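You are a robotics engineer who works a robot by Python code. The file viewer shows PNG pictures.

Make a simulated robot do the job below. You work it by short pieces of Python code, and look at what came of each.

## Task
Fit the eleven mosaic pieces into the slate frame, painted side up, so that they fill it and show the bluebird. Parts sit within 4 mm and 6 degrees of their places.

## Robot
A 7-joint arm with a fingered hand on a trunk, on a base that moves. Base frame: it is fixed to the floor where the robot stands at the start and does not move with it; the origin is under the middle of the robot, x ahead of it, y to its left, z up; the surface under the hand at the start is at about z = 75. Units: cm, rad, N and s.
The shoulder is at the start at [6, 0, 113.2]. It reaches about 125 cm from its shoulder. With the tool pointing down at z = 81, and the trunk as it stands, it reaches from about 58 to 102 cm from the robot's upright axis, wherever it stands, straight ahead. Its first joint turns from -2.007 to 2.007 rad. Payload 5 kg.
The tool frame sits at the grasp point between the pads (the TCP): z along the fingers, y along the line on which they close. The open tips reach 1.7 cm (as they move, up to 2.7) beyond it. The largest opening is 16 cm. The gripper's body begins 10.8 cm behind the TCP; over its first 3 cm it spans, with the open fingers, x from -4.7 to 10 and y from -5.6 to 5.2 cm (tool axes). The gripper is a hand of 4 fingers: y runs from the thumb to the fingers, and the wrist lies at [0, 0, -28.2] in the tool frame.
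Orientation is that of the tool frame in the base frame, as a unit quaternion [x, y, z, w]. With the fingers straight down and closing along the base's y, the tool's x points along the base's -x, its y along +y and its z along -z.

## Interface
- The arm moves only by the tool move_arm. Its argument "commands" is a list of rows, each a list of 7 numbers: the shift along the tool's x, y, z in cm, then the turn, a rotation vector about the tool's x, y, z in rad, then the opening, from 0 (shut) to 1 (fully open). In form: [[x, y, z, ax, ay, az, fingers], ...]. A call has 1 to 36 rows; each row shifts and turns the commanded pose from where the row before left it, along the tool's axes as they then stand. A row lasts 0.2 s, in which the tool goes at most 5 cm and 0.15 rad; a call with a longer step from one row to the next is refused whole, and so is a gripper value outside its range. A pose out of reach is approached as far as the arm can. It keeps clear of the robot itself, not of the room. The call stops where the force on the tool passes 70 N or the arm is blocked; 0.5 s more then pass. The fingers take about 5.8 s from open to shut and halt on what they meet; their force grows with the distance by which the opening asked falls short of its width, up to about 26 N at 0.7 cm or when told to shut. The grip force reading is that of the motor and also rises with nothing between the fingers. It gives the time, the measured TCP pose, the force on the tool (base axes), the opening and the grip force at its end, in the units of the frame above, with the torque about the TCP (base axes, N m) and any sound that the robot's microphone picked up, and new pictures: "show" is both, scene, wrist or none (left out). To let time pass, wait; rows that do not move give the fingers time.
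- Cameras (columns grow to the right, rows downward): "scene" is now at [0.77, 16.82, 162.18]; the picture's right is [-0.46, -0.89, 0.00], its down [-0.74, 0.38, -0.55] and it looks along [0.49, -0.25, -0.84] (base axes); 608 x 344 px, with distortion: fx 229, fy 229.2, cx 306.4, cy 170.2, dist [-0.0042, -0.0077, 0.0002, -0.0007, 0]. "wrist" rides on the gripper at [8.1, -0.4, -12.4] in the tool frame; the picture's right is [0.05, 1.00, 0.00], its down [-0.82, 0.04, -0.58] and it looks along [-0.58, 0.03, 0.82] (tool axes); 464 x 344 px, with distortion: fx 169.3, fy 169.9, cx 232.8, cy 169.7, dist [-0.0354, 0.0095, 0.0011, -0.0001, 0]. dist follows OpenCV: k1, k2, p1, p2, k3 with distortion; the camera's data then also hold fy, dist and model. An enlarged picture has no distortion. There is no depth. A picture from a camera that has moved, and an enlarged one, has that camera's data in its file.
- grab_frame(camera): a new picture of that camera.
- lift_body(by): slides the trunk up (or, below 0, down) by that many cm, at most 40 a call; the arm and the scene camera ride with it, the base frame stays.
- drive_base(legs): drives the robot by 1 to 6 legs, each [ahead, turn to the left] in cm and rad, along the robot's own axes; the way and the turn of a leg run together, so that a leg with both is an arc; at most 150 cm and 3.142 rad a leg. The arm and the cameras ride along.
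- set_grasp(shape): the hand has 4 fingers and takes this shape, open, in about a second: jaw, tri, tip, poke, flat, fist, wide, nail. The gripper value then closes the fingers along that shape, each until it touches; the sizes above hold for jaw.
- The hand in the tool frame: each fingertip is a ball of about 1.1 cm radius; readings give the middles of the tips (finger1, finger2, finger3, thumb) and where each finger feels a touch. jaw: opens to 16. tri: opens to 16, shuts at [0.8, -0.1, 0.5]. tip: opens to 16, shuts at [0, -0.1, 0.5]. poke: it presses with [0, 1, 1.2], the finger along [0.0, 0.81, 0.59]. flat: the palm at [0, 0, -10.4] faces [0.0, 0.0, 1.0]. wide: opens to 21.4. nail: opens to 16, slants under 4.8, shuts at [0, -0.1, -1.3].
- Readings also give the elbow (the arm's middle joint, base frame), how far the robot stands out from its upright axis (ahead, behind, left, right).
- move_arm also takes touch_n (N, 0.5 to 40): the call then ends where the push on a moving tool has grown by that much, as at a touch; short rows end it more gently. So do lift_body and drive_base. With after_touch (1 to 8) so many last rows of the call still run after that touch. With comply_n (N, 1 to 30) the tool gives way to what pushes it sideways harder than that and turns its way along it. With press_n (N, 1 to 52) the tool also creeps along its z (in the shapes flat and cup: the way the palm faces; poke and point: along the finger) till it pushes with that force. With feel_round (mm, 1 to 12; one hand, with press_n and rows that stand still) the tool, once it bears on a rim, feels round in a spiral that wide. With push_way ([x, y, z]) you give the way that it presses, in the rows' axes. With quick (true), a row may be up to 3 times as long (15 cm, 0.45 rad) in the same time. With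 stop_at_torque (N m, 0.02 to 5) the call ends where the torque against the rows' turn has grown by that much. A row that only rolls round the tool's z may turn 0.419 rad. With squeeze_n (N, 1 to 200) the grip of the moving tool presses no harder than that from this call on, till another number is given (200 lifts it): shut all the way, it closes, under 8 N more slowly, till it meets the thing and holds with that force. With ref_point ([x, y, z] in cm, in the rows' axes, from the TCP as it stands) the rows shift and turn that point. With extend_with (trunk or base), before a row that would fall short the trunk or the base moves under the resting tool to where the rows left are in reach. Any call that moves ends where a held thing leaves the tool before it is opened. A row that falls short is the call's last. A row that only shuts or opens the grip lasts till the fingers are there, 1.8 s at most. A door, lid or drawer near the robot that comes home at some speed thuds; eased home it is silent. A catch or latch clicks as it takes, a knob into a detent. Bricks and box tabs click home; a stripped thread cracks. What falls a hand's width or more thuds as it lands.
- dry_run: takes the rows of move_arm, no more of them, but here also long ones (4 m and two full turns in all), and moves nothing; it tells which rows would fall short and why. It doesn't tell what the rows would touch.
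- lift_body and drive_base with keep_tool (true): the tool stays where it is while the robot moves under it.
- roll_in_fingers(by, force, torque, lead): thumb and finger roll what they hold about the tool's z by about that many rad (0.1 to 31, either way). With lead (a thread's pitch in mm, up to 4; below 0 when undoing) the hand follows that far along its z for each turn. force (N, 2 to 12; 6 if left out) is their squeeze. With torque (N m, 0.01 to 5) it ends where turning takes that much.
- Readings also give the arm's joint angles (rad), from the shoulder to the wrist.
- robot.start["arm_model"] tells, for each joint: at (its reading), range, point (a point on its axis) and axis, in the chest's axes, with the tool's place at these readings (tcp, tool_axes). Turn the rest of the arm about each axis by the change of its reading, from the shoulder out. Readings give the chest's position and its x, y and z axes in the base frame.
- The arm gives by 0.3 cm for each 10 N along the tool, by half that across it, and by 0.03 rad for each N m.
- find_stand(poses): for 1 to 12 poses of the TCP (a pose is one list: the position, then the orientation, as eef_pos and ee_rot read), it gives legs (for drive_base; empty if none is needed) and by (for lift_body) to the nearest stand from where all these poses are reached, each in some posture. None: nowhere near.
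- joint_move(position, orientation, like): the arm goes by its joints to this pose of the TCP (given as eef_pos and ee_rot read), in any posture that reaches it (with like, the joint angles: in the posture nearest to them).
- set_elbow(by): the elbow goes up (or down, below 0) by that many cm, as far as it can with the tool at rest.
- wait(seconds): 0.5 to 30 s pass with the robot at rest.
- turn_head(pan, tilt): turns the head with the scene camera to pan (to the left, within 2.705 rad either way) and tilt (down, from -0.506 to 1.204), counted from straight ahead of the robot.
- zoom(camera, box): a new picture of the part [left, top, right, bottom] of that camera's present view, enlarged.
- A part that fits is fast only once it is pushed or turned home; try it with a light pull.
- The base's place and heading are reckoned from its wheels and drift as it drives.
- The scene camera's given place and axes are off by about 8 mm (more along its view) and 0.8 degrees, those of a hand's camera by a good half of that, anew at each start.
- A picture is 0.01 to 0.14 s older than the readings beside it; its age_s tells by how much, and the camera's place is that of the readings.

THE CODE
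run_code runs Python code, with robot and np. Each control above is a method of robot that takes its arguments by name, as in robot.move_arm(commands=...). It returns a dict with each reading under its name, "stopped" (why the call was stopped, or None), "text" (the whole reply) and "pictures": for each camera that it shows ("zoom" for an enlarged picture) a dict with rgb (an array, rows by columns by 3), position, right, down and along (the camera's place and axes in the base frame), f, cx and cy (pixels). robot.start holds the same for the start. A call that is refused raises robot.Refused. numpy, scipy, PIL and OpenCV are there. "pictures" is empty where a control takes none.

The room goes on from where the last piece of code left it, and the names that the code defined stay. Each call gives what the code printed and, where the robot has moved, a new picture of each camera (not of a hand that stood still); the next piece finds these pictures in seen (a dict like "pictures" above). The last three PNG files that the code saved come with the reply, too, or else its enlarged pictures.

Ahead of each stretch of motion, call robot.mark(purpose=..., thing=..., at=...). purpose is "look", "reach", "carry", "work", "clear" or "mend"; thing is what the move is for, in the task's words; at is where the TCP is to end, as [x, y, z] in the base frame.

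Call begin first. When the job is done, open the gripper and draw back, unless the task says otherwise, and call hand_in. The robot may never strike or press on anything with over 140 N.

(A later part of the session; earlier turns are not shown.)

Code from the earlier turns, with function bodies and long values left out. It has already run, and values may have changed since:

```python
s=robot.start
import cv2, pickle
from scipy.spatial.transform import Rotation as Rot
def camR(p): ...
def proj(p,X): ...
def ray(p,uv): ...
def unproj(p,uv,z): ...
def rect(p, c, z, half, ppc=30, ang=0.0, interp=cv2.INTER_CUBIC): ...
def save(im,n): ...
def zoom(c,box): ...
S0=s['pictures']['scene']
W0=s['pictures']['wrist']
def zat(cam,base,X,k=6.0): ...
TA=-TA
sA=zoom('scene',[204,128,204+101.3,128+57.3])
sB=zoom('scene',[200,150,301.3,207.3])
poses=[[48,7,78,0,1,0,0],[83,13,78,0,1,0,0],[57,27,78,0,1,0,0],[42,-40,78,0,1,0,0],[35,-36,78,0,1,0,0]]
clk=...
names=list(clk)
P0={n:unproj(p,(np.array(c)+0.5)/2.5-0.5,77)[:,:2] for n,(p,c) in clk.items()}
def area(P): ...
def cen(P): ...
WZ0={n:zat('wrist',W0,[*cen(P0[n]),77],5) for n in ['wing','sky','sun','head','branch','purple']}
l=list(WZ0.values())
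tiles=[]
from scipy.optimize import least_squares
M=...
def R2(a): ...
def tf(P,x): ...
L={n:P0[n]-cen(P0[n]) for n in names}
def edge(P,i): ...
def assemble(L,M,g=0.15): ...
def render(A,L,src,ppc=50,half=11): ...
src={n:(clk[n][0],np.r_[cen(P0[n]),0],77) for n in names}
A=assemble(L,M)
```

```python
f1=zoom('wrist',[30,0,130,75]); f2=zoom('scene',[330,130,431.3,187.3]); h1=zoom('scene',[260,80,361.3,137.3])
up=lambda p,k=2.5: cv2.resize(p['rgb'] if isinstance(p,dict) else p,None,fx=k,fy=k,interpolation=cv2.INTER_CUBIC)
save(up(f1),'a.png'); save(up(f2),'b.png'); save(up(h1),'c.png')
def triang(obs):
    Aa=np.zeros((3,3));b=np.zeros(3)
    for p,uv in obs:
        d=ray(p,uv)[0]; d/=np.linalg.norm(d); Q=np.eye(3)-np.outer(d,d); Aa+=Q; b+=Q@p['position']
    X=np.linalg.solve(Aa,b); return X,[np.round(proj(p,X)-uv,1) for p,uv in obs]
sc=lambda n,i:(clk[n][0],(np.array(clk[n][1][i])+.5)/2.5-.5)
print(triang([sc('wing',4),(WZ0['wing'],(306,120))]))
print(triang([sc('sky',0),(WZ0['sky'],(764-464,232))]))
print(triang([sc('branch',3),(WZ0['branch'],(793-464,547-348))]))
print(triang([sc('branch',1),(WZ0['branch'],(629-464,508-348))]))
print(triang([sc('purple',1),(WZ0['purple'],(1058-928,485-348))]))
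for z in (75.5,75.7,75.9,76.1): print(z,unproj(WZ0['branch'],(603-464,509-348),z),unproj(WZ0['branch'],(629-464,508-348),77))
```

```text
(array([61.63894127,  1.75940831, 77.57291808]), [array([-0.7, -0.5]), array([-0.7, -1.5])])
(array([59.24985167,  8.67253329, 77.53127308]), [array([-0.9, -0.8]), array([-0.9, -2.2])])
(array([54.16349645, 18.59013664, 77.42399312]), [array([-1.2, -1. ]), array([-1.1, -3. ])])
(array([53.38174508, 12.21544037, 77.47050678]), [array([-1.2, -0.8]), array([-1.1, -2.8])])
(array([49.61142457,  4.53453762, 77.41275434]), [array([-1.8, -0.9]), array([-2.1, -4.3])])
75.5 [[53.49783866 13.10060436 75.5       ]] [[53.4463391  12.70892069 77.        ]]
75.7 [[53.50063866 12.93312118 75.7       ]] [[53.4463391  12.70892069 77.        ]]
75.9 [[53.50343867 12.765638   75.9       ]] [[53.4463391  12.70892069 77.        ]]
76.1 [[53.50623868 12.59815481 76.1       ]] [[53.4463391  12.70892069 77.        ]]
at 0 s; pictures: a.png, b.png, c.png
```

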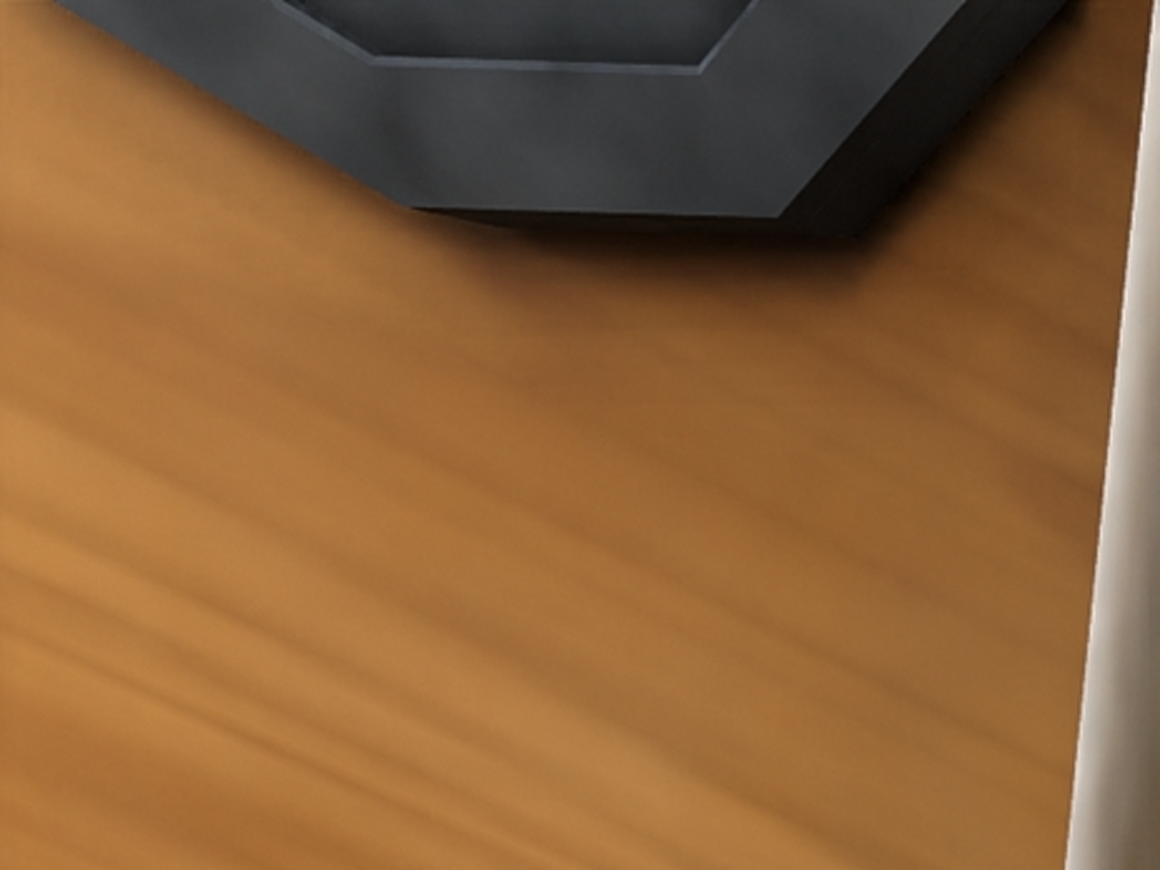

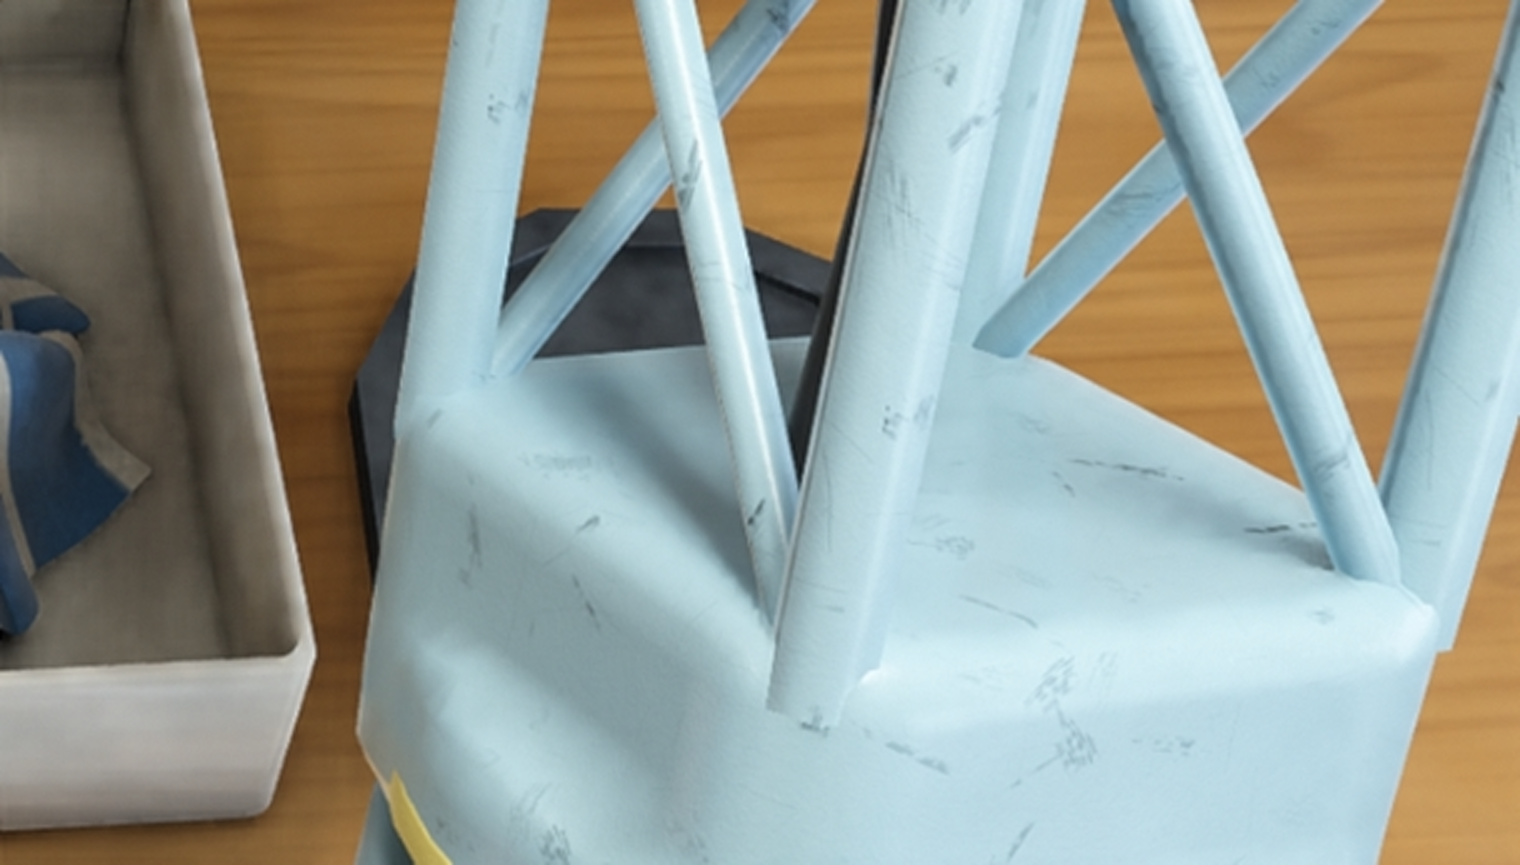

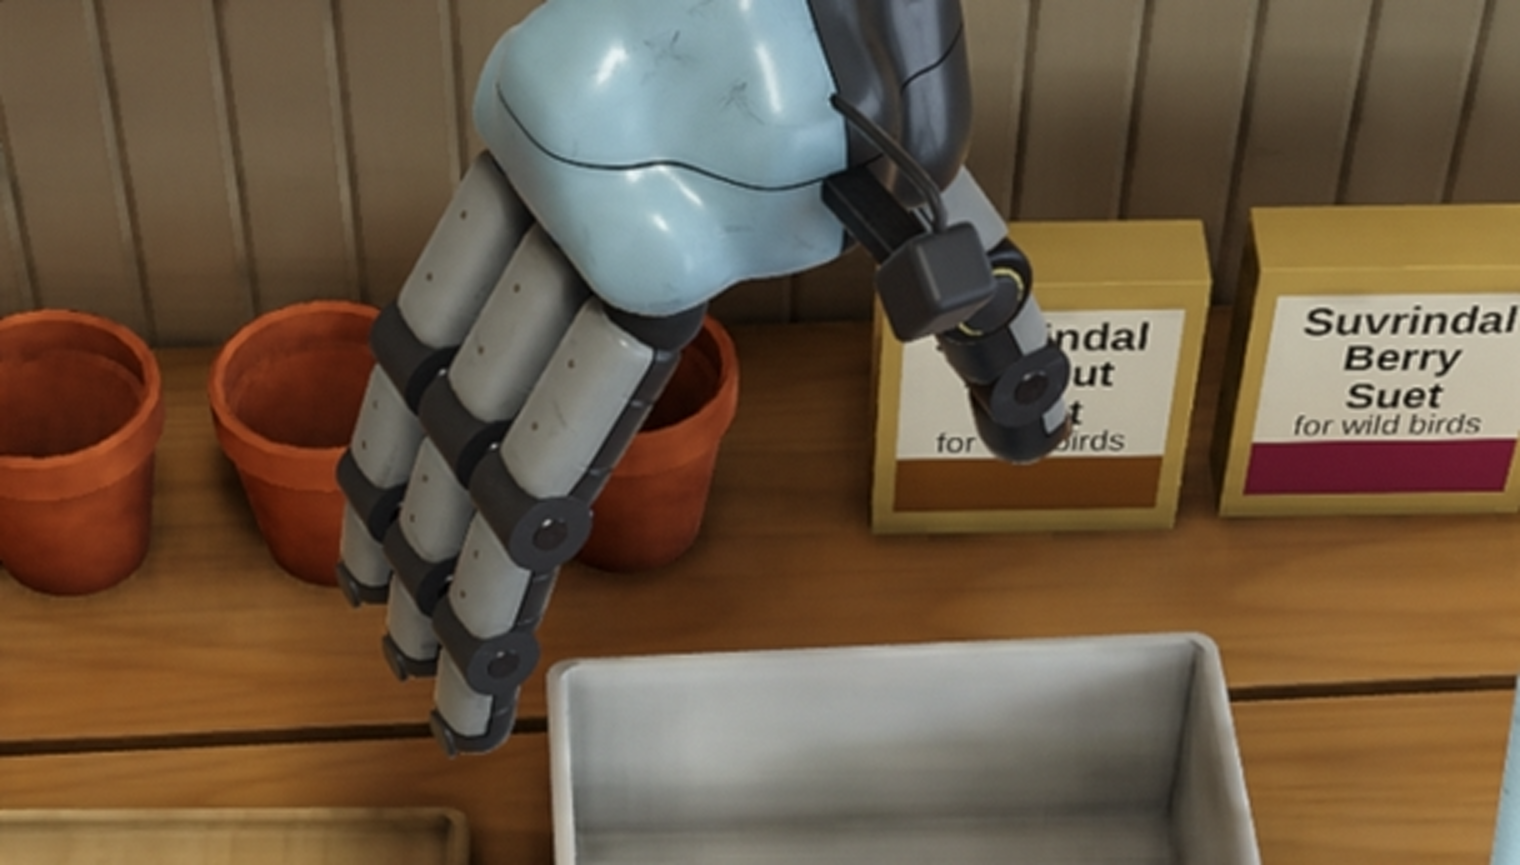

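```python
d25=lambda uv:(np.array(uv,float)+.5)/2.5-.5
UP=np.array([np.cos(TA),np.sin(TA)]); LF=np.array([-np.sin(TA),np.cos(TA)])
tb=lambda X:np.round([X[:2]@UP,X[:2]@LF]+([X[2]] if len(X)>2 else []),1)
for nm,a,b in [('box far left',(741,309),(590,413)),('box far right',(853,305),(296,293)),('pot1 rim',(561,268),(735,590)),('tray far right',(726,335),(615,388))]:
    X,r=triang([(S0,d25(a)),(W0,d25(b))]); print(nm,X.round(1),tb(X),r)
X,r=triang([(f2,d25((538,209))),(f1,d25((413,208)))]); print('frame outer vertex',X,r)
print(unproj(f1,d25([(53,0),(413,208),(779,216),(966,0),(372,66),(703,73)]),76.8))
for z in (74.8,75,75.2,75.4): print(unproj(f1,d25([(855,232)]),z))
for uv in [(747,441),(877,432)]: X=unproj(S0,d25(uv),85)[0]; print('box near',X.round(1),tb(X))
for uv in [(800,251),(530,329),(422,530),(473,334),(452,183),(1193,157)]:
    print(uv,[tb(unproj(S0,d25(uv),z)[0]) for z in (75,100,110,120)])
for n in names: print(n,tb(cen(P0[n])))
```

```text
box far left [ 70.9 -14.2  85. ] [70.6 15.6 85. ] [array([0.5, 0.5]), array([0.6, 1.7])]
box far right [ 63.2 -33.5  84. ] [71.4 -5.2 84. ] [array([-0.5,  0.5]), array([-2.3,  0.4])]
pot1 rim [114.4  11.9  70.5] [99.8 57.  70.5] [array([0.3, 1.6]), array([-0.3,  2.4])]
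tray far right [ 73.4 -11.7  76.9] [71.9 18.9 76.9] [array([0.3, 0.3]), array([0.4, 0.9])]
frame outer vertex [ 50.94621077 -41.1372956   76.90334331] [array([-2.3,  2.3]), array([-10.1,  -0.3])]
[[ 49.17217107 -44.3558349   76.8       ]
 [ 50.92795792 -40.88773997  76.8       ]
 [ 50.76137588 -36.11928972  76.8       ]
 [ 48.58487156 -32.92425191  76.8       ]
 [ 49.57809005 -40.68927109  76.8       ]
 [ 49.42766359 -36.51267617  76.8       ]]
[[ 50.6827292  -36.35648846  74.8       ]]
[[ 50.70149569 -36.23914931  75.        ]]
[[ 50.72026217 -36.12181016  75.2       ]]
[[ 50.73902865 -36.00447101  75.4       ]]
box near [44.8 -2.4 85. ] [42.  15.9 85. ]
box near [ 36.8 -21.7  85. ] [42.4 -5.  85. ]
(800, 251) [array([98.4,  1.7, 75. ]), array([ 68.5,   5.7, 100. ]), array([ 56.5,   7.3, 110. ]), array([ 44.5,   8.9, 120. ])]
(530, 329) [array([77.9, 59.2, 75. ]), array([ 53.8,  46.8, 100. ]), array([ 44.2,  41.8, 110. ]), array([ 34.6,  36.8, 120. ])]
(422, 530) [array([34.4, 69.6, 75. ]), array([ 22.8,  54.1, 100. ]), array([ 18.1,  47.9, 110. ]), array([ 13.5,  41.8, 120. ])]
(473, 334) [array([77.3, 70.7, 75. ]), array([ 53.4,  54.9, 100. ]), array([ 43.8,  48.6, 110. ]), array([ 34.3,  42.3, 120. ])]
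(452, 183) [array([129.8,  87.4,  75. ]), array([ 90.8,  66.9, 100. ]), array([ 75.2,  58.6, 110. ]), array([ 59.7,  50.4, 120. ])]
(1193, 157) [array([ 130.2, -106.9,   75. ]), array([ 91.1, -71.8, 100. ]), array([ 75.5, -57.7, 110. ]), array([ 59.8, -43.6, 120. ])]
breast [68.  45.1]
leafsun [67.6 35.4]
white [59.8 47. ]
red [59.3 35.6]
wing [58.8 25.7]
head [51.7 45.9]
sun [51.1 36. ]
sky [50.5 28.3]
tail [43.6 46.3]
branch [42.9 35.7]
purple [41.5 26.8]
at 0 s; pictures: none, as the robot has not moved
```

```python
a=zoom('wrist',[70,130,170,205]); b=zoom('wrist',[295,110,415,200])
save(np.hstack([up(a,1.6),up(b,1.6)]),'a.png')
save(up(h1['rgb'][200:320,110:250],8),'b.png')
save(up(h1['rgb'][110:210,360:460],8),'c.png')
```

```text
at 0 s; pictures: a.png, b.png, c.png
```

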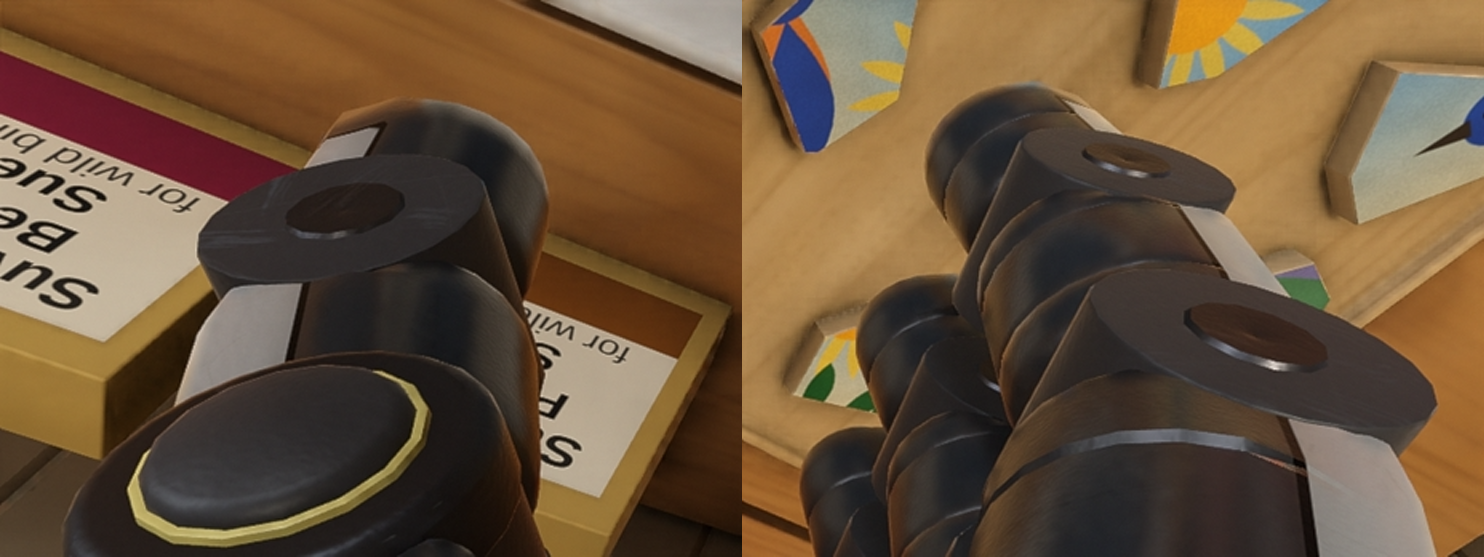

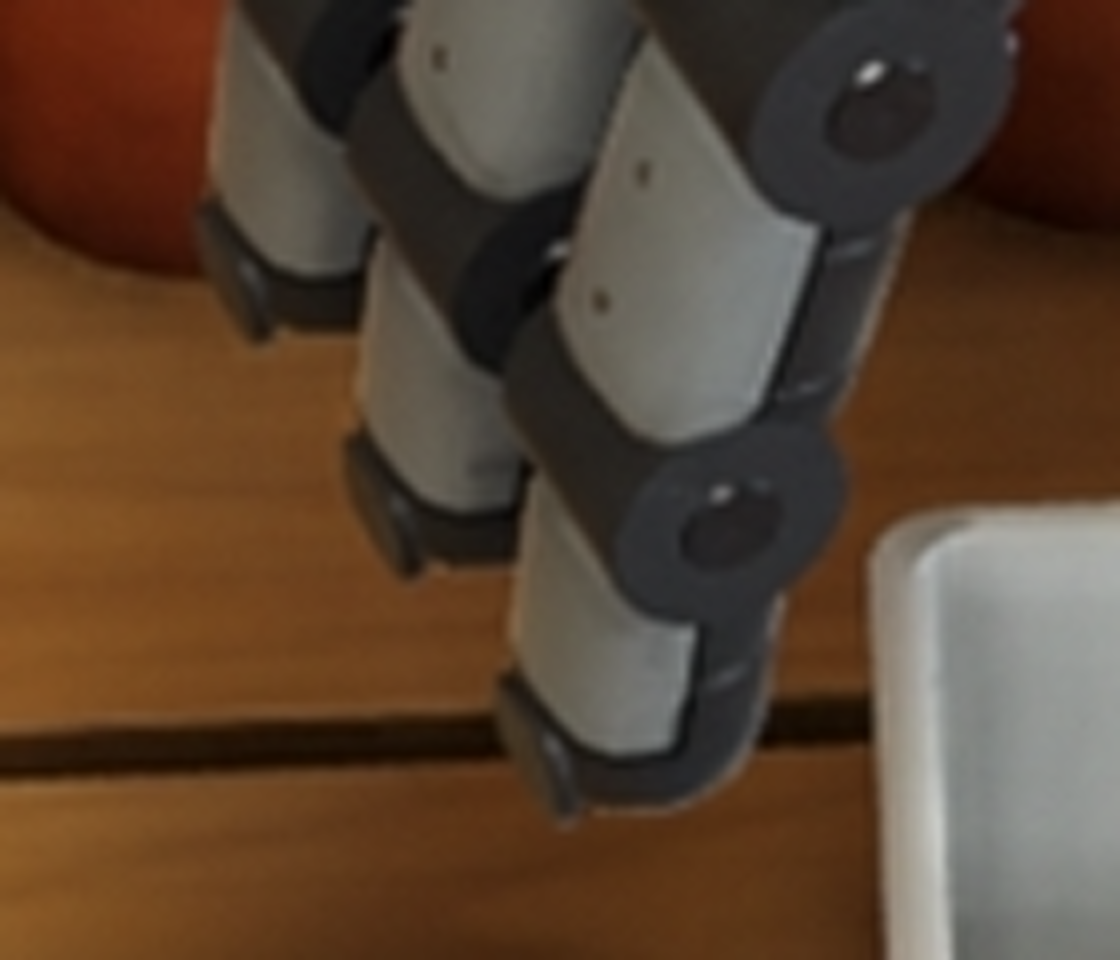

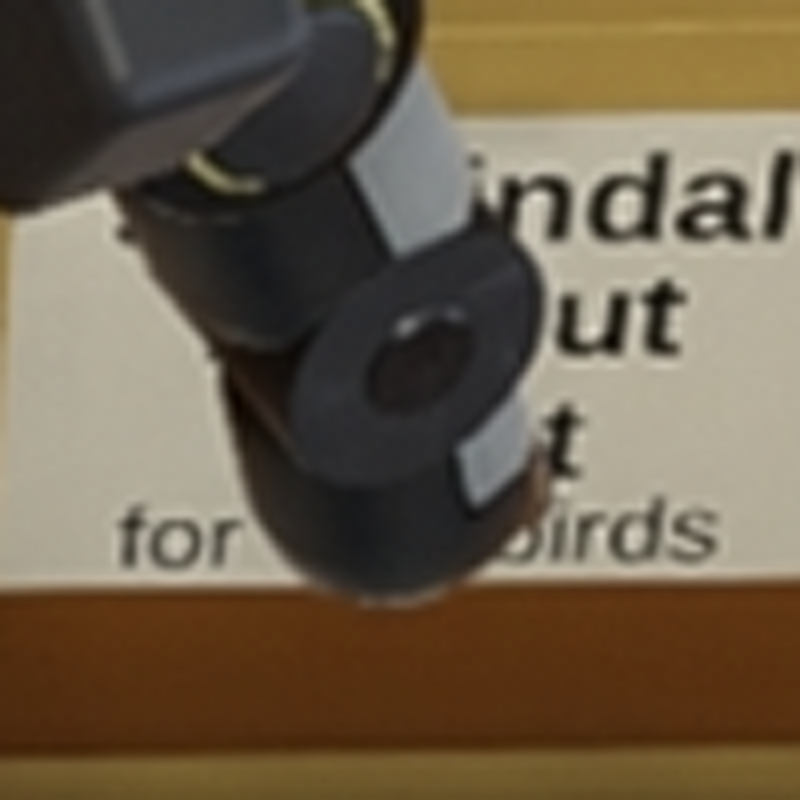

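```python
# extra still views for calibration before anything moves
WZ0['tail']=zat('wrist',W0,[*cen(P0['tail']),77],5)
def tiles(cam,boxes): return [zoom(cam,b) for b in boxes]
T0=tiles('wrist',[[240,90,356,177],[290,10,406,97],[348,0,464,87],[348,70,464,157],[0,0,116,87],[0,80,116,167]])
robot.mark(purpose='reach',thing='mosaic piece with the white flower',at=[73.5,18.8,78.2])
r=robot.set_grasp(shape='tip'); print(r['text'])
h2=zoom('scene',[250,60,361.3,137.3]); save(up(h2,2),'a.png')
```

```text
clock: 0.9
eef_pos: [62.06, -15.39, 97.53]
ee_rot: [0.0, 1.0, 0.0, 0.0]
contact_force: [-0.5, 0.7, -0.2]
torque: [0.0, 0.02, 0.0]
gripper_width: 16.02
finger_force: 0.1
shape: tip
fingertips: [[3.0, 12.32, -1.39], [-0.04, 9.04, 0.72], [-3.0, 12.28, -1.38], [0.07, -9.35, 0.44]]
joint angles: [0.663, 0.456, 0.483, 1.997, -0.302, 0.757, -1.571]
elbow: [27.19, -14.25, 156.28]
trunk travel left (down, up): [-48.7, 50.3]
robot x, y, heading: [-0.27, -0.11, 0.003]
stands out: [67.4, 31.0, 35.0, 35.0]
chest position: [0.08, 0.02, 113.12]
chest axes: [[1.0, 0.0, -0.0001], [0.0, 1.0, 0.0], [0.0001, 0.0, 1.0]]
head pan, tilt: [-0.476, 0.99]
at 1 s; pictures: scene, wrist, a.png
```

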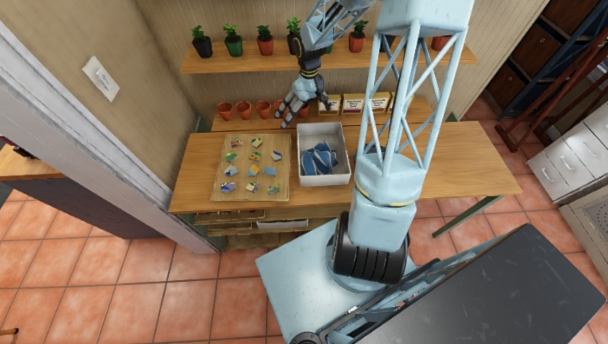

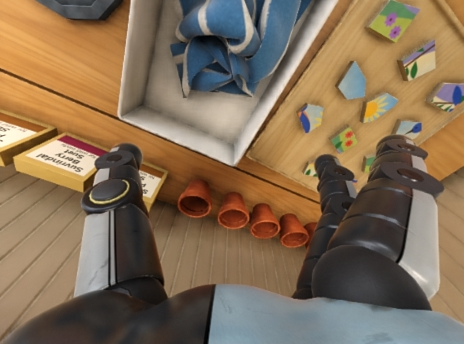

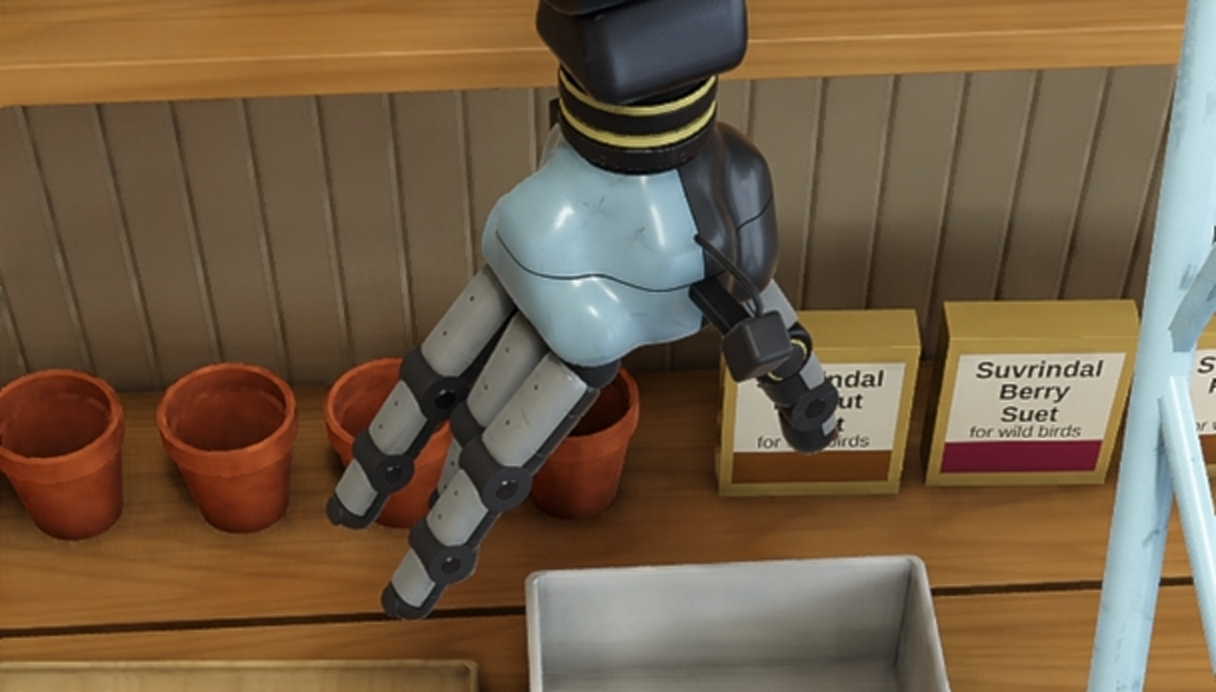

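```python
# mosaic frame: x up, y left, origin centre
def norm_A(A,L):
    a=tf(L['red'],A['red'])[3]; b=tf(L['purple'],A['purple'])[0]
    d=a-b; an=np.pi/2-np.arctan2(d[1],d[0])
    B={n:np.r_[R2(an)@A[n][:2],A[n][2]+an] for n in names}
    al=np.vstack([tf(L[n],B[n]) for n in names]); c=(al.max(0)+al.min(0))/2
    print('size',al.max(0)-al.min(0))
    return {n:np.r_[B[n][:2]-c,B[n][2]] for n in names}
A=norm_A(A,L)
FR=np.array([41.0,-38.8,-0.469])
BOX=np.array([(70.9,-14.2),(63.2,-33.5),(36.8,-21.7),(44.8,-2.4)],np.float32)
wrap=lambda a:(a+np.pi)%(2*np.pi)-np.pi
def Ryaw(p): return np.array([[-np.cos(p),-np.sin(p),0],[-np.sin(p),np.cos(p),0],[0,0,-1.]]).T
HP=np.vstack([np.linspace(a,b,8) for a,b in [((3,4.3,-11),(3,12.3,-1.4)),((-3,4.3,-11),(-3,12.3,-1.4)),((0,6,-7),(0,4.3,.6)),((0,-6,-7),(0,-4.3,.6))]])
def boxclear(pos,R):
    X=HP@R.T+pos; o=[]
    for q in X:
        d=-cv2.pointPolygonTest(BOX,(float(q[0]),float(q[1])),True)
        o.append(np.hypot(max(d,0),max(q[2]-85,0))-1.3)
    return min(o)
def chord(P,c,d):
    out=[]
    for sg in (1,-1):
        best=None
        for i in range(len(P)):
            p,q=edge(P,i); e=q-p; ln=np.linalg.norm(e); nn=np.array([-e[1],e[0]])/ln
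            if nn@d*sg>1e-6:
                t=((p-c)@nn+1.1)/(nn@d*sg)   # ball centre
                k=c+sg*t*d-1.1*nn; sP=(k-p)@e/ln
                if best is None or t<best[0]: best=(t,i,k,nn,min(sP,ln-sP))
        out.append(best)
    return out
def grasps(n):
    P=L[n]; res={}
    for an in np.radians(np.arange(0,180,1.)):
        d=np.array([np.cos(an),np.sin(an)]); pr=np.array([-d[1],d[0]])
        for off in np.arange(-0.8,0.81,0.05):
            a,b=chord(P,pr*off,d)
            ln=a[2]-b[2]; w=np.linalg.norm(ln); ln/=w
            ang=np.degrees(max(np.arccos(min(1,a[3]@ln)),np.arccos(min(1,-b[3]@ln))))
            com=abs(ln[0]*a[2][1]-ln[1]*a[2][0]); mg=min(a[4],b[4])
            if mg<0.35 or ang>20: continue
            cost=ang+20*com+15*max(0,0.9-mg)
            key=tuple(sorted((a[1],b[1])))
            if key not in res or cost<res[key]['cost']:
                res[key]=dict(cost=cost,an=an,c=pr*off+d*(a[0]-b[0])/2,w=a[0]+b[0]-2.2,ang=ang,com=com,mg=mg,e=(a[1],b[1]))
    return res
PK={n:np.r_[cen(P0[n])-[0.35,0],0] for n in names}
G={n:grasps(n) for n in names}
for n in names:
    for key,g in G[n].items():
        print(n,g['e'],'w %.2f ang %.0f com %.2f mg %.2f'%(g['w'],g['ang'],g['com'],g['mg']))
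        for fl in (0,1):
            ps=wrap(g['an']+fl*np.pi-np.pi/2+1.1)-1.1; pp=tf(g['c'],PK[n])
            pl=wrap(ps+A[n][2]+FR[2]+2.1)-2.1; pq=tf(tf(g['c'],A[n]),FR)
            print('    finger on e%d pick yaw %.2f clr %.1f | place yaw %.2f clr %.1f'%(g['e'][fl],ps,boxclear(np.r_[pp,78],Ryaw(ps)),pl,boxclear(np.r_[pq,78],Ryaw(pl))))
```

```text
size [17.0872407  15.54008195]
breast (3, 0) w 4.17 ang 15 com 0.02 mg 1.86
    finger on e3 pick yaw 1.55 clr 20.7 | place yaw -2.12 clr 9.7
    finger on e0 pick yaw -1.59 clr 25.9 | place yaw 1.02 clr 7.5
breast (0, 2) w 4.93 ang 18 com 0.47 mg 0.37
    finger on e0 pick yaw -1.01 clr 22.2 | place yaw -4.68 clr 8.0
    finger on e2 pick yaw -4.15 clr 15.3 | place yaw -1.54 clr 2.5
breast (4, 2) w 5.59 ang 19 com 0.37 mg 0.35
    finger on e4 pick yaw -0.51 clr 21.9 | place yaw -4.18 clr 6.9
    finger on e2 pick yaw -3.65 clr 15.4 | place yaw -1.04 clr -0.0
breast (4, 1) w 5.03 ang 11 com 0.01 mg 1.33
    finger on e4 pick yaw -0.02 clr 22.7 | place yaw -3.69 clr 5.7
    finger on e1 pick yaw -3.16 clr 15.8 | place yaw -0.55 clr -0.9
leafsun (4, 1) w 4.85 ang 4 com 0.02 mg 0.90
    finger on e4 pick yaw -0.10 clr 12.5 | place yaw -3.73 clr 12.1
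    finger on e1 pick yaw -3.25 clr 5.5 | place yaw -0.58 clr 5.4
white (0, 2) w 4.88 ang 6 com 0.00 mg 1.88
    finger on e0 pick yaw -1.24 clr 25.7 | place yaw -5.08 clr 9.6
    finger on e2 pick yaw 1.90 clr 19.2 | place yaw -1.93 clr 8.3
white (4, 1) w 5.21 ang 8 com 0.00 mg 1.06
    finger on e4 pick yaw 0.21 clr 25.1 | place yaw -3.63 clr 6.1
    finger on e1 pick yaw -2.93 clr 18.2 | place yaw -0.49 clr -0.4
white (3, 1) w 5.48 ang 17 com 0.14 mg 0.36
    finger on e3 pick yaw 0.63 clr 26.6 | place yaw -3.21 clr 6.4
    finger on e1 pick yaw -2.51 clr 20.9 | place yaw -0.07 clr -0.5
red (3, 1) w 4.82 ang 4 com 0.02 mg 1.95
    finger on e3 pick yaw -0.75 clr 12.7 | place yaw -0.41 clr -1.3
    finger on e1 pick yaw -3.89 clr 5.8 | place yaw -3.55 clr 0.9
red (2, 0) w 4.22 ang 1 com 0.02 mg 2.17
    finger on e2 pick yaw 0.79 clr 16.3 | place yaw -5.16 clr 4.3
    finger on e0 pick yaw -2.36 clr 11.2 | place yaw -2.01 clr 4.1
wing (5, 2) w 5.11 ang 6 com 0.04 mg 0.79
    finger on e5 pick yaw -0.72 clr 2.7 | place yaw -3.69 clr 6.9
    finger on e2 pick yaw -3.86 clr -1.3 | place yaw -0.55 clr 0.3
wing (4, 1) w 4.19 ang 12 com 0.02 mg 1.40
    finger on e4 pick yaw 0.38 clr 4.7 | place yaw -2.59 clr 9.9
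    finger on e1 pick yaw -2.76 clr -1.3 | place yaw 0.55 clr 3.8
head (5, 2) w 4.71 ang 17 com 0.01 mg 1.66
    finger on e5 pick yaw -1.27 clr 25.0 | place yaw 0.71 clr -0.1
    finger on e2 pick yaw 1.87 clr 18.5 | place yaw -2.43 clr 5.3
head (4, 1) w 5.15 ang 10 com 0.02 mg 0.46
    finger on e4 pick yaw 0.02 clr 23.6 | place yaw -4.28 clr 3.1
    finger on e1 pick yaw -3.12 clr 16.6 | place yaw -1.14 clr -1.3
head (3, 1) w 4.95 ang 15 com 0.03 mg 0.64
    finger on e3 pick yaw 0.42 clr 24.6 | place yaw -3.88 clr 2.1
    finger on e1 pick yaw -2.72 clr 18.2 | place yaw -0.74 clr -1.3
head (3, 0) w 5.15 ang 3 com 0.15 mg 0.35
    finger on e3 pick yaw 0.72 clr 26.3 | place yaw -3.58 clr 1.6
    finger on e0 pick yaw -2.43 clr 21.0 | place yaw -0.44 clr -1.3
sun (4, 1) w 3.99 ang 7 com 0.02 mg 1.51
    finger on e4 pick yaw -0.82 clr 13.1 | place yaw -2.67 clr 12.1
    finger on e1 pick yaw -3.96 clr 6.2 | place yaw 0.47 clr 5.8
sun (3, 0) w 5.42 ang 18 com 0.50 mg 0.36
    finger on e3 pick yaw 0.10 clr 13.6 | place yaw -1.74 clr 9.8
    finger on e0 pick yaw -3.04 clr 6.7 | place yaw -4.89 clr 14.3
sky (3, 1) w 3.97 ang 1 com 0.02 mg 0.98
    finger on e3 pick yaw 0.89 clr 9.6 | place yaw -1.52 clr 2.7
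    finger on e1 pick yaw -2.25 clr 5.1 | place yaw -4.66 clr 8.2
tail (5, 2) w 5.93 ang 6 com 0.01 mg 0.96
    finger on e5 pick yaw -0.23 clr 23.1 | place yaw -0.57 clr 4.5
    finger on e2 pick yaw -3.37 clr 16.3 | place yaw -3.71 clr 11.2
tail (4, 2) w 6.12 ang 19 com 0.01 mg 0.36
    finger on e4 pick yaw 0.19 clr 23.9 | place yaw -0.15 clr 4.5
    finger on e2 pick yaw -2.95 clr 17.0 | place yaw -3.29 clr 11.4
tail (3, 1) w 4.18 ang 10 com 0.01 mg 1.80
    finger on e3 pick yaw 1.41 clr 24.5 | place yaw -5.21 clr 13.5
    finger on e1 pick yaw -1.73 clr 27.4 | place yaw -2.07 clr 14.7
branch (3, 1) w 4.52 ang 5 com 0.01 mg 1.83
    finger on e3 pick yaw -0.91 clr 13.2 | place yaw -2.07 clr 4.6
    finger on e1 pick yaw -4.05 clr 6.5 | place yaw -5.21 clr 3.2
branch (2, 0) w 4.20 ang 4 com 0.02 mg 2.00
    finger on e2 pick yaw 0.75 clr 16.1 | place yaw -0.41 clr -1.3
    finger on e0 pick yaw -2.39 clr 10.9 | place yaw -3.55 clr 0.9
purple (3, 1) w 5.22 ang 5 com 0.02 mg 1.35
    finger on e3 pick yaw -0.37 clr 3.4 | place yaw -3.68 clr 11.4
    finger on e1 pick yaw -3.51 clr -1.3 | place yaw -0.54 clr 4.8
purple (2, 0) w 3.74 ang 4 com 0.02 mg 2.35
    finger on e2 pick yaw 1.34 clr 7.8 | place yaw -1.97 clr 14.1
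    finger on e0 pick yaw -1.80 clr 7.8 | place yaw -5.11 clr 14.7
at 1 s; pictures: none, as the robot has not moved
```

```python
from scipy.ndimage import gaussian_filter1d, map_coordinates, gaussian_filter
ST=r; LOG=[]
def cur():
    return np.array(ST['eef_pos'],float),Rot.from_quat(ST['ee_rot']).as_matrix()
def yaw_of(R,near): 
    a=np.arctan2(-R[0,1]-R[1,0],R[1,1]-R[0,0]); return near+wrap(a-near)
YAW=0.0
def brief(r):
    R=Rot.from_quat(r['ee_rot']).as_matrix()
    print('t',r['clock'],'pos',r['eef_pos'],'yaw %.4f'%yaw_of(R,YAW),'zaxis',R[:2,2].round(4),'F',r['contact_force'],'w',r['gripper_width'],'ff',r['finger_force'],'stop',r['stopped'])
    print('   tips',r['fingertips'][1],r['fingertips'][3],'q',r['joint angles'],'chest',r['chest position'],{k:v for k,v in r.items() if k not in s})
def mv(rows,**k):
    global ST,YAW
    rows=[[float(x) for x in q] for q in rows]
    ST=robot.move_arm(commands=rows,**k); LOG.append(ST)
    YAW=yaw_of(cur()[1],YAW-sum(q[5] for q in rows)); brief(ST); return ST
def rows_from(poses,op,start=None):
    p,R=start or cur(); rows=[]
    for i,(q,Q) in enumerate(poses):
        o=op[i] if hasattr(op,'__len__') else op
        rows.append([*(R.T@(q-p)),*Rot.from_matrix(R.T@Q).as_rotvec(),o]); p,R=q,Q
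    return rows
def plan(wps,yaw,Rend=None,yr=(0,1),vmax=4.6,sm=2.0,nmin=2):
    p0,R0=cur(); pts=np.vstack([p0]+[np.array(w,float) for w in wps])
    d=np.r_[0,np.cumsum(np.linalg.norm(np.diff(pts,axis=0),axis=1))]; N=600
    t=np.linspace(0,d[-1],N); C=np.stack([np.interp(t,d,pts[:,k]) for k in range(3)],1)
    E=np.vstack([2*C[0]-C[:0:-1],C,2*C[-1]-C[-2::-1]])
    C=gaussian_filter1d(E,min(sm/d[-1]*N,100),axis=0)[N-1:2*N-1]
    f=np.clip((t/d[-1]-yr[0])/(yr[1]-yr[0]),0,1); f=0.75*f+0.25*f*f*(3-2*f)
    Y=YAW+(yaw-YAW)*f
    t0=Rot.from_matrix(R0@Ryaw(YAW).T).as_rotvec()
    t1=np.zeros(3) if Rend is None else Rot.from_matrix(Rend@Ryaw(yaw).T).as_rotvec()
    TT=t0+(t1-t0)*f[:,None]
    cost=np.maximum(np.linalg.norm(np.diff(C,axis=0),axis=1)/vmax,np.hypot(np.diff(Y)+np.diff(TT[:,2]),np.linalg.norm(np.diff(TT[:,:2],axis=0),axis=1))/0.145)
    cc=np.r_[0,np.cumsum(cost)]
    n=nmin
    while True:
        w=np.minimum(1,np.minimum(np.arange(n)+1,n-np.arange(n))/2.6)
        if w.sum()>=cc[-1]: break
        n+=1
    idx=np.interp(np.cumsum(w)/w.sum()*cc[-1],cc,np.arange(N)); I=lambda a,i:np.interp(i,np.arange(N),a)
    return [(np.array([I(C[:,k],i) for k in range(3)]),Rot.from_rotvec([I(TT[:,k],i) for k in range(3)]).as_matrix()@Ryaw(I(Y,i))) for i in idx]
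def go(wps,yaw,op,Rend=None,yr=(0,1),vmax=4.6,sm=2.0,nmin=2,minclr=1.2,dry=False,**k):
    ps=plan(wps,yaw,Rend,yr,vmax,sm,nmin); rows=rows_from(ps,op)
    cl=min(boxclear(*q) for q in ps); print('rows',len(rows),'box clearance %.1f'%cl)
    if len(rows)>6 or dry:
        dr=robot.dry_run(commands=[[float(x) for x in q] for q in (rows if len(rows)<=36 else rows_from(ps[::-2][::-1],op if not hasattr(op,'__len__') else op[-1]))]); print(dr['text'][:400])
        global DR; DR=dr
    if dry: return ps
    assert cl>minclr
    while rows:
        r=mv(rows[:36],**k); rows=rows[36:]
        if r['stopped']: break
    return r
g=G['white'][(1,4)]; pp=tf(g['c'],PK['white']); print(pp)
ps=go([[pp[0]-3,pp[1]-1,90]],0.21,7.0/16,dry=True); print({k:v for k,v in DR.items() if k!='pictures'})
```

```text
[73.47258599 18.91238764]
rows 10 box clearance 8.7
every row is in reach
fingertips at the last pose, as now bent (base frame): [[64.9, 29.4, 91.4], [68.5, 26.8, 89.3], [70.8, 30.7, 91.4], [72.3, 8.9, 89.6]]
{'stopped': None, 'text': 'every row is in reach\nfingertips at the last pose, as now bent (base frame): [[64.9, 29.4, 91.4], [68.5, 26.8, 89.3], [70.8, 30.7, 91.4], [72.3, 8.9, 89.6]]', 'every row is in reach': '', 'fingertips at the last pose, as now bent (base frame)': [[64.9, 29.4, 91.4], [68.5, 26.8, 89.3], [70.8, 30.7, 91.4], [72.3, 8.9, 89.6]]}
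at 1 s; pictures: scene, wrist
```

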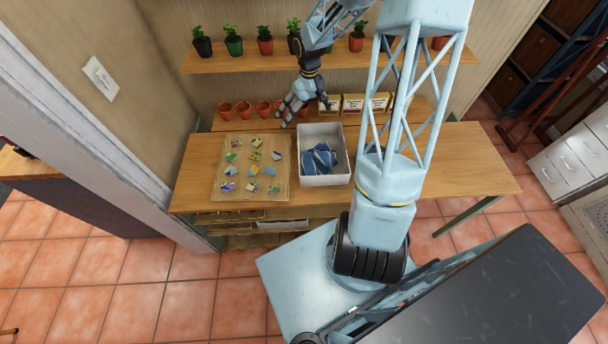

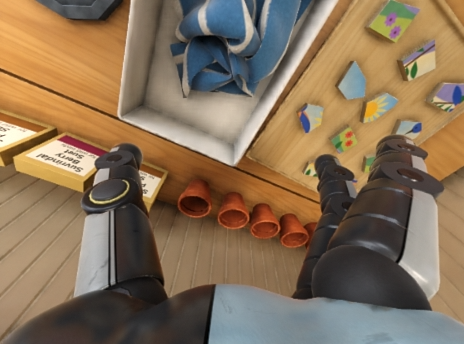

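```python
robot.mark(purpose='reach',thing='mosaic piece with the white flower',at=[73.5,18.9,78.2])
r=go([[66,13,90.5]],0.21,7.0/16,vmax=3.5,show='both')
W1=r['pictures']['wrist'];S1=r['pictures']['scene']; ST1=r
z=zoom('scene',[330,130,441.3,193]); save(up(z,2),'a.png')
```

```text
rows 11 box clearance 8.3
every row is in reach
fingertips at the last pose, as now bent (base frame): [[60.4, 24.5, 91.9], [64.0, 21.9, 89.8], [66.3, 25.8, 91.9], [67.9, 4.0, 90.1]]
t 3.6 pos [65.79, 13.21, 90.49] yaw 0.2083 zaxis [-0.004  -0.0004] F [-0.3, -0.1, 0.3] w 6.96 ff 0.0 stop None
   tips [0.01, 4.57, 0.63] [-0.03, -4.82, 0.39] q [0.162, 0.62, 0.482, 1.937, -0.433, 0.693, -1.197] chest [0.07, 0.01, 113.12] {"joints allow a turn about the tool's z of": [5.411, -2.269]}
at 4 s; pictures: scene, wrist, a.png
```

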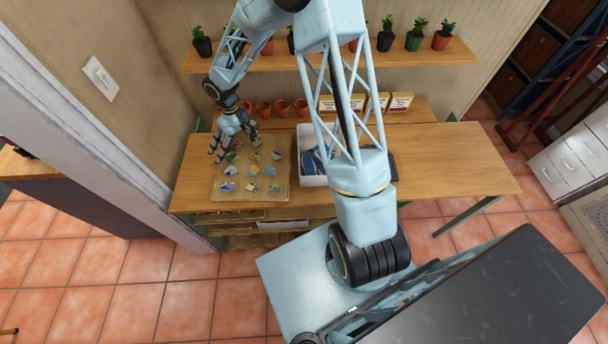

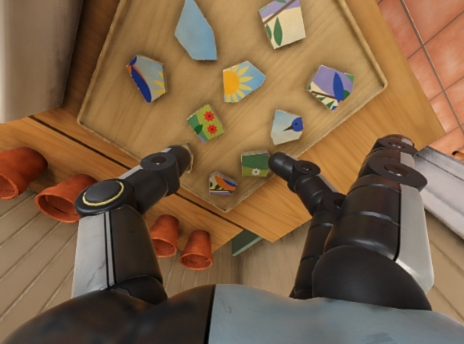

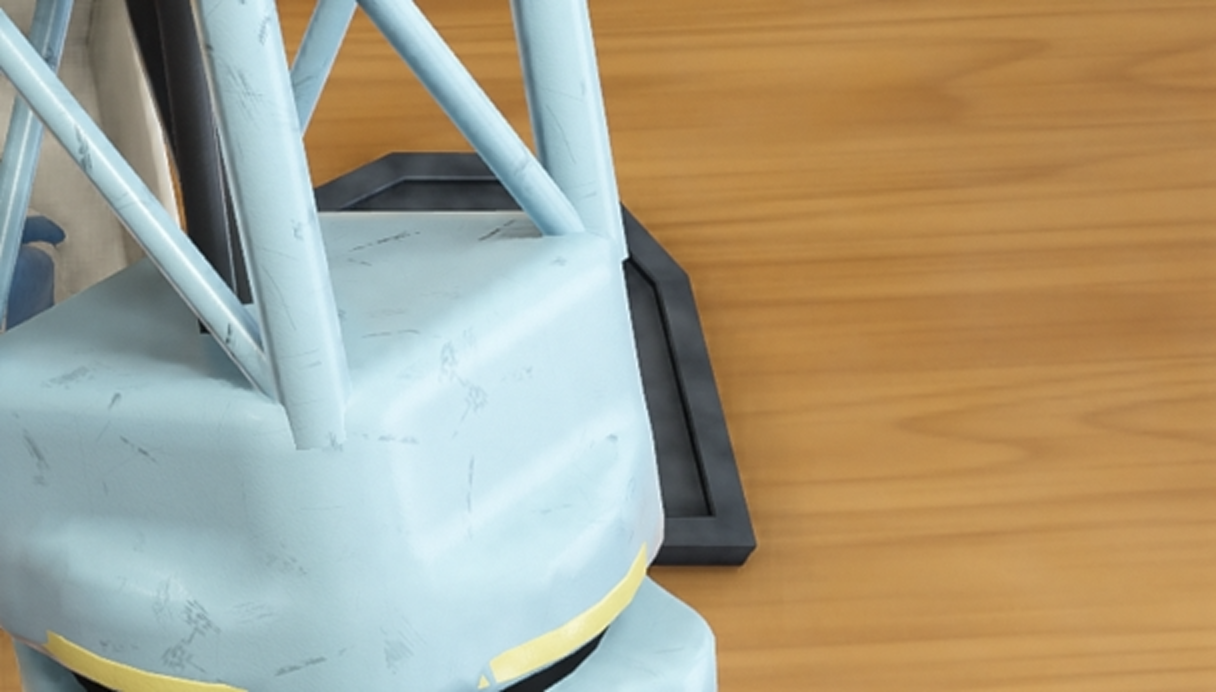

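```python
f3=z
WZ1={n:zat('wrist',W1,[*PK[n][:2],77.2],4 if n in('sky','branch','tail','wing') else 5.5) for n in names if n not in('purple',)}
l=[WZ1[n]['rgb'][:344] for n in WZ1]
save(np.vstack([np.hstack(l[:3]),np.hstack(l[3:6]),np.hstack(l[6:9])]),'a.png')
save(up(WZ1['red'],3),'b.png')
```

```text
at 4 s; pictures: a.png, b.png
```

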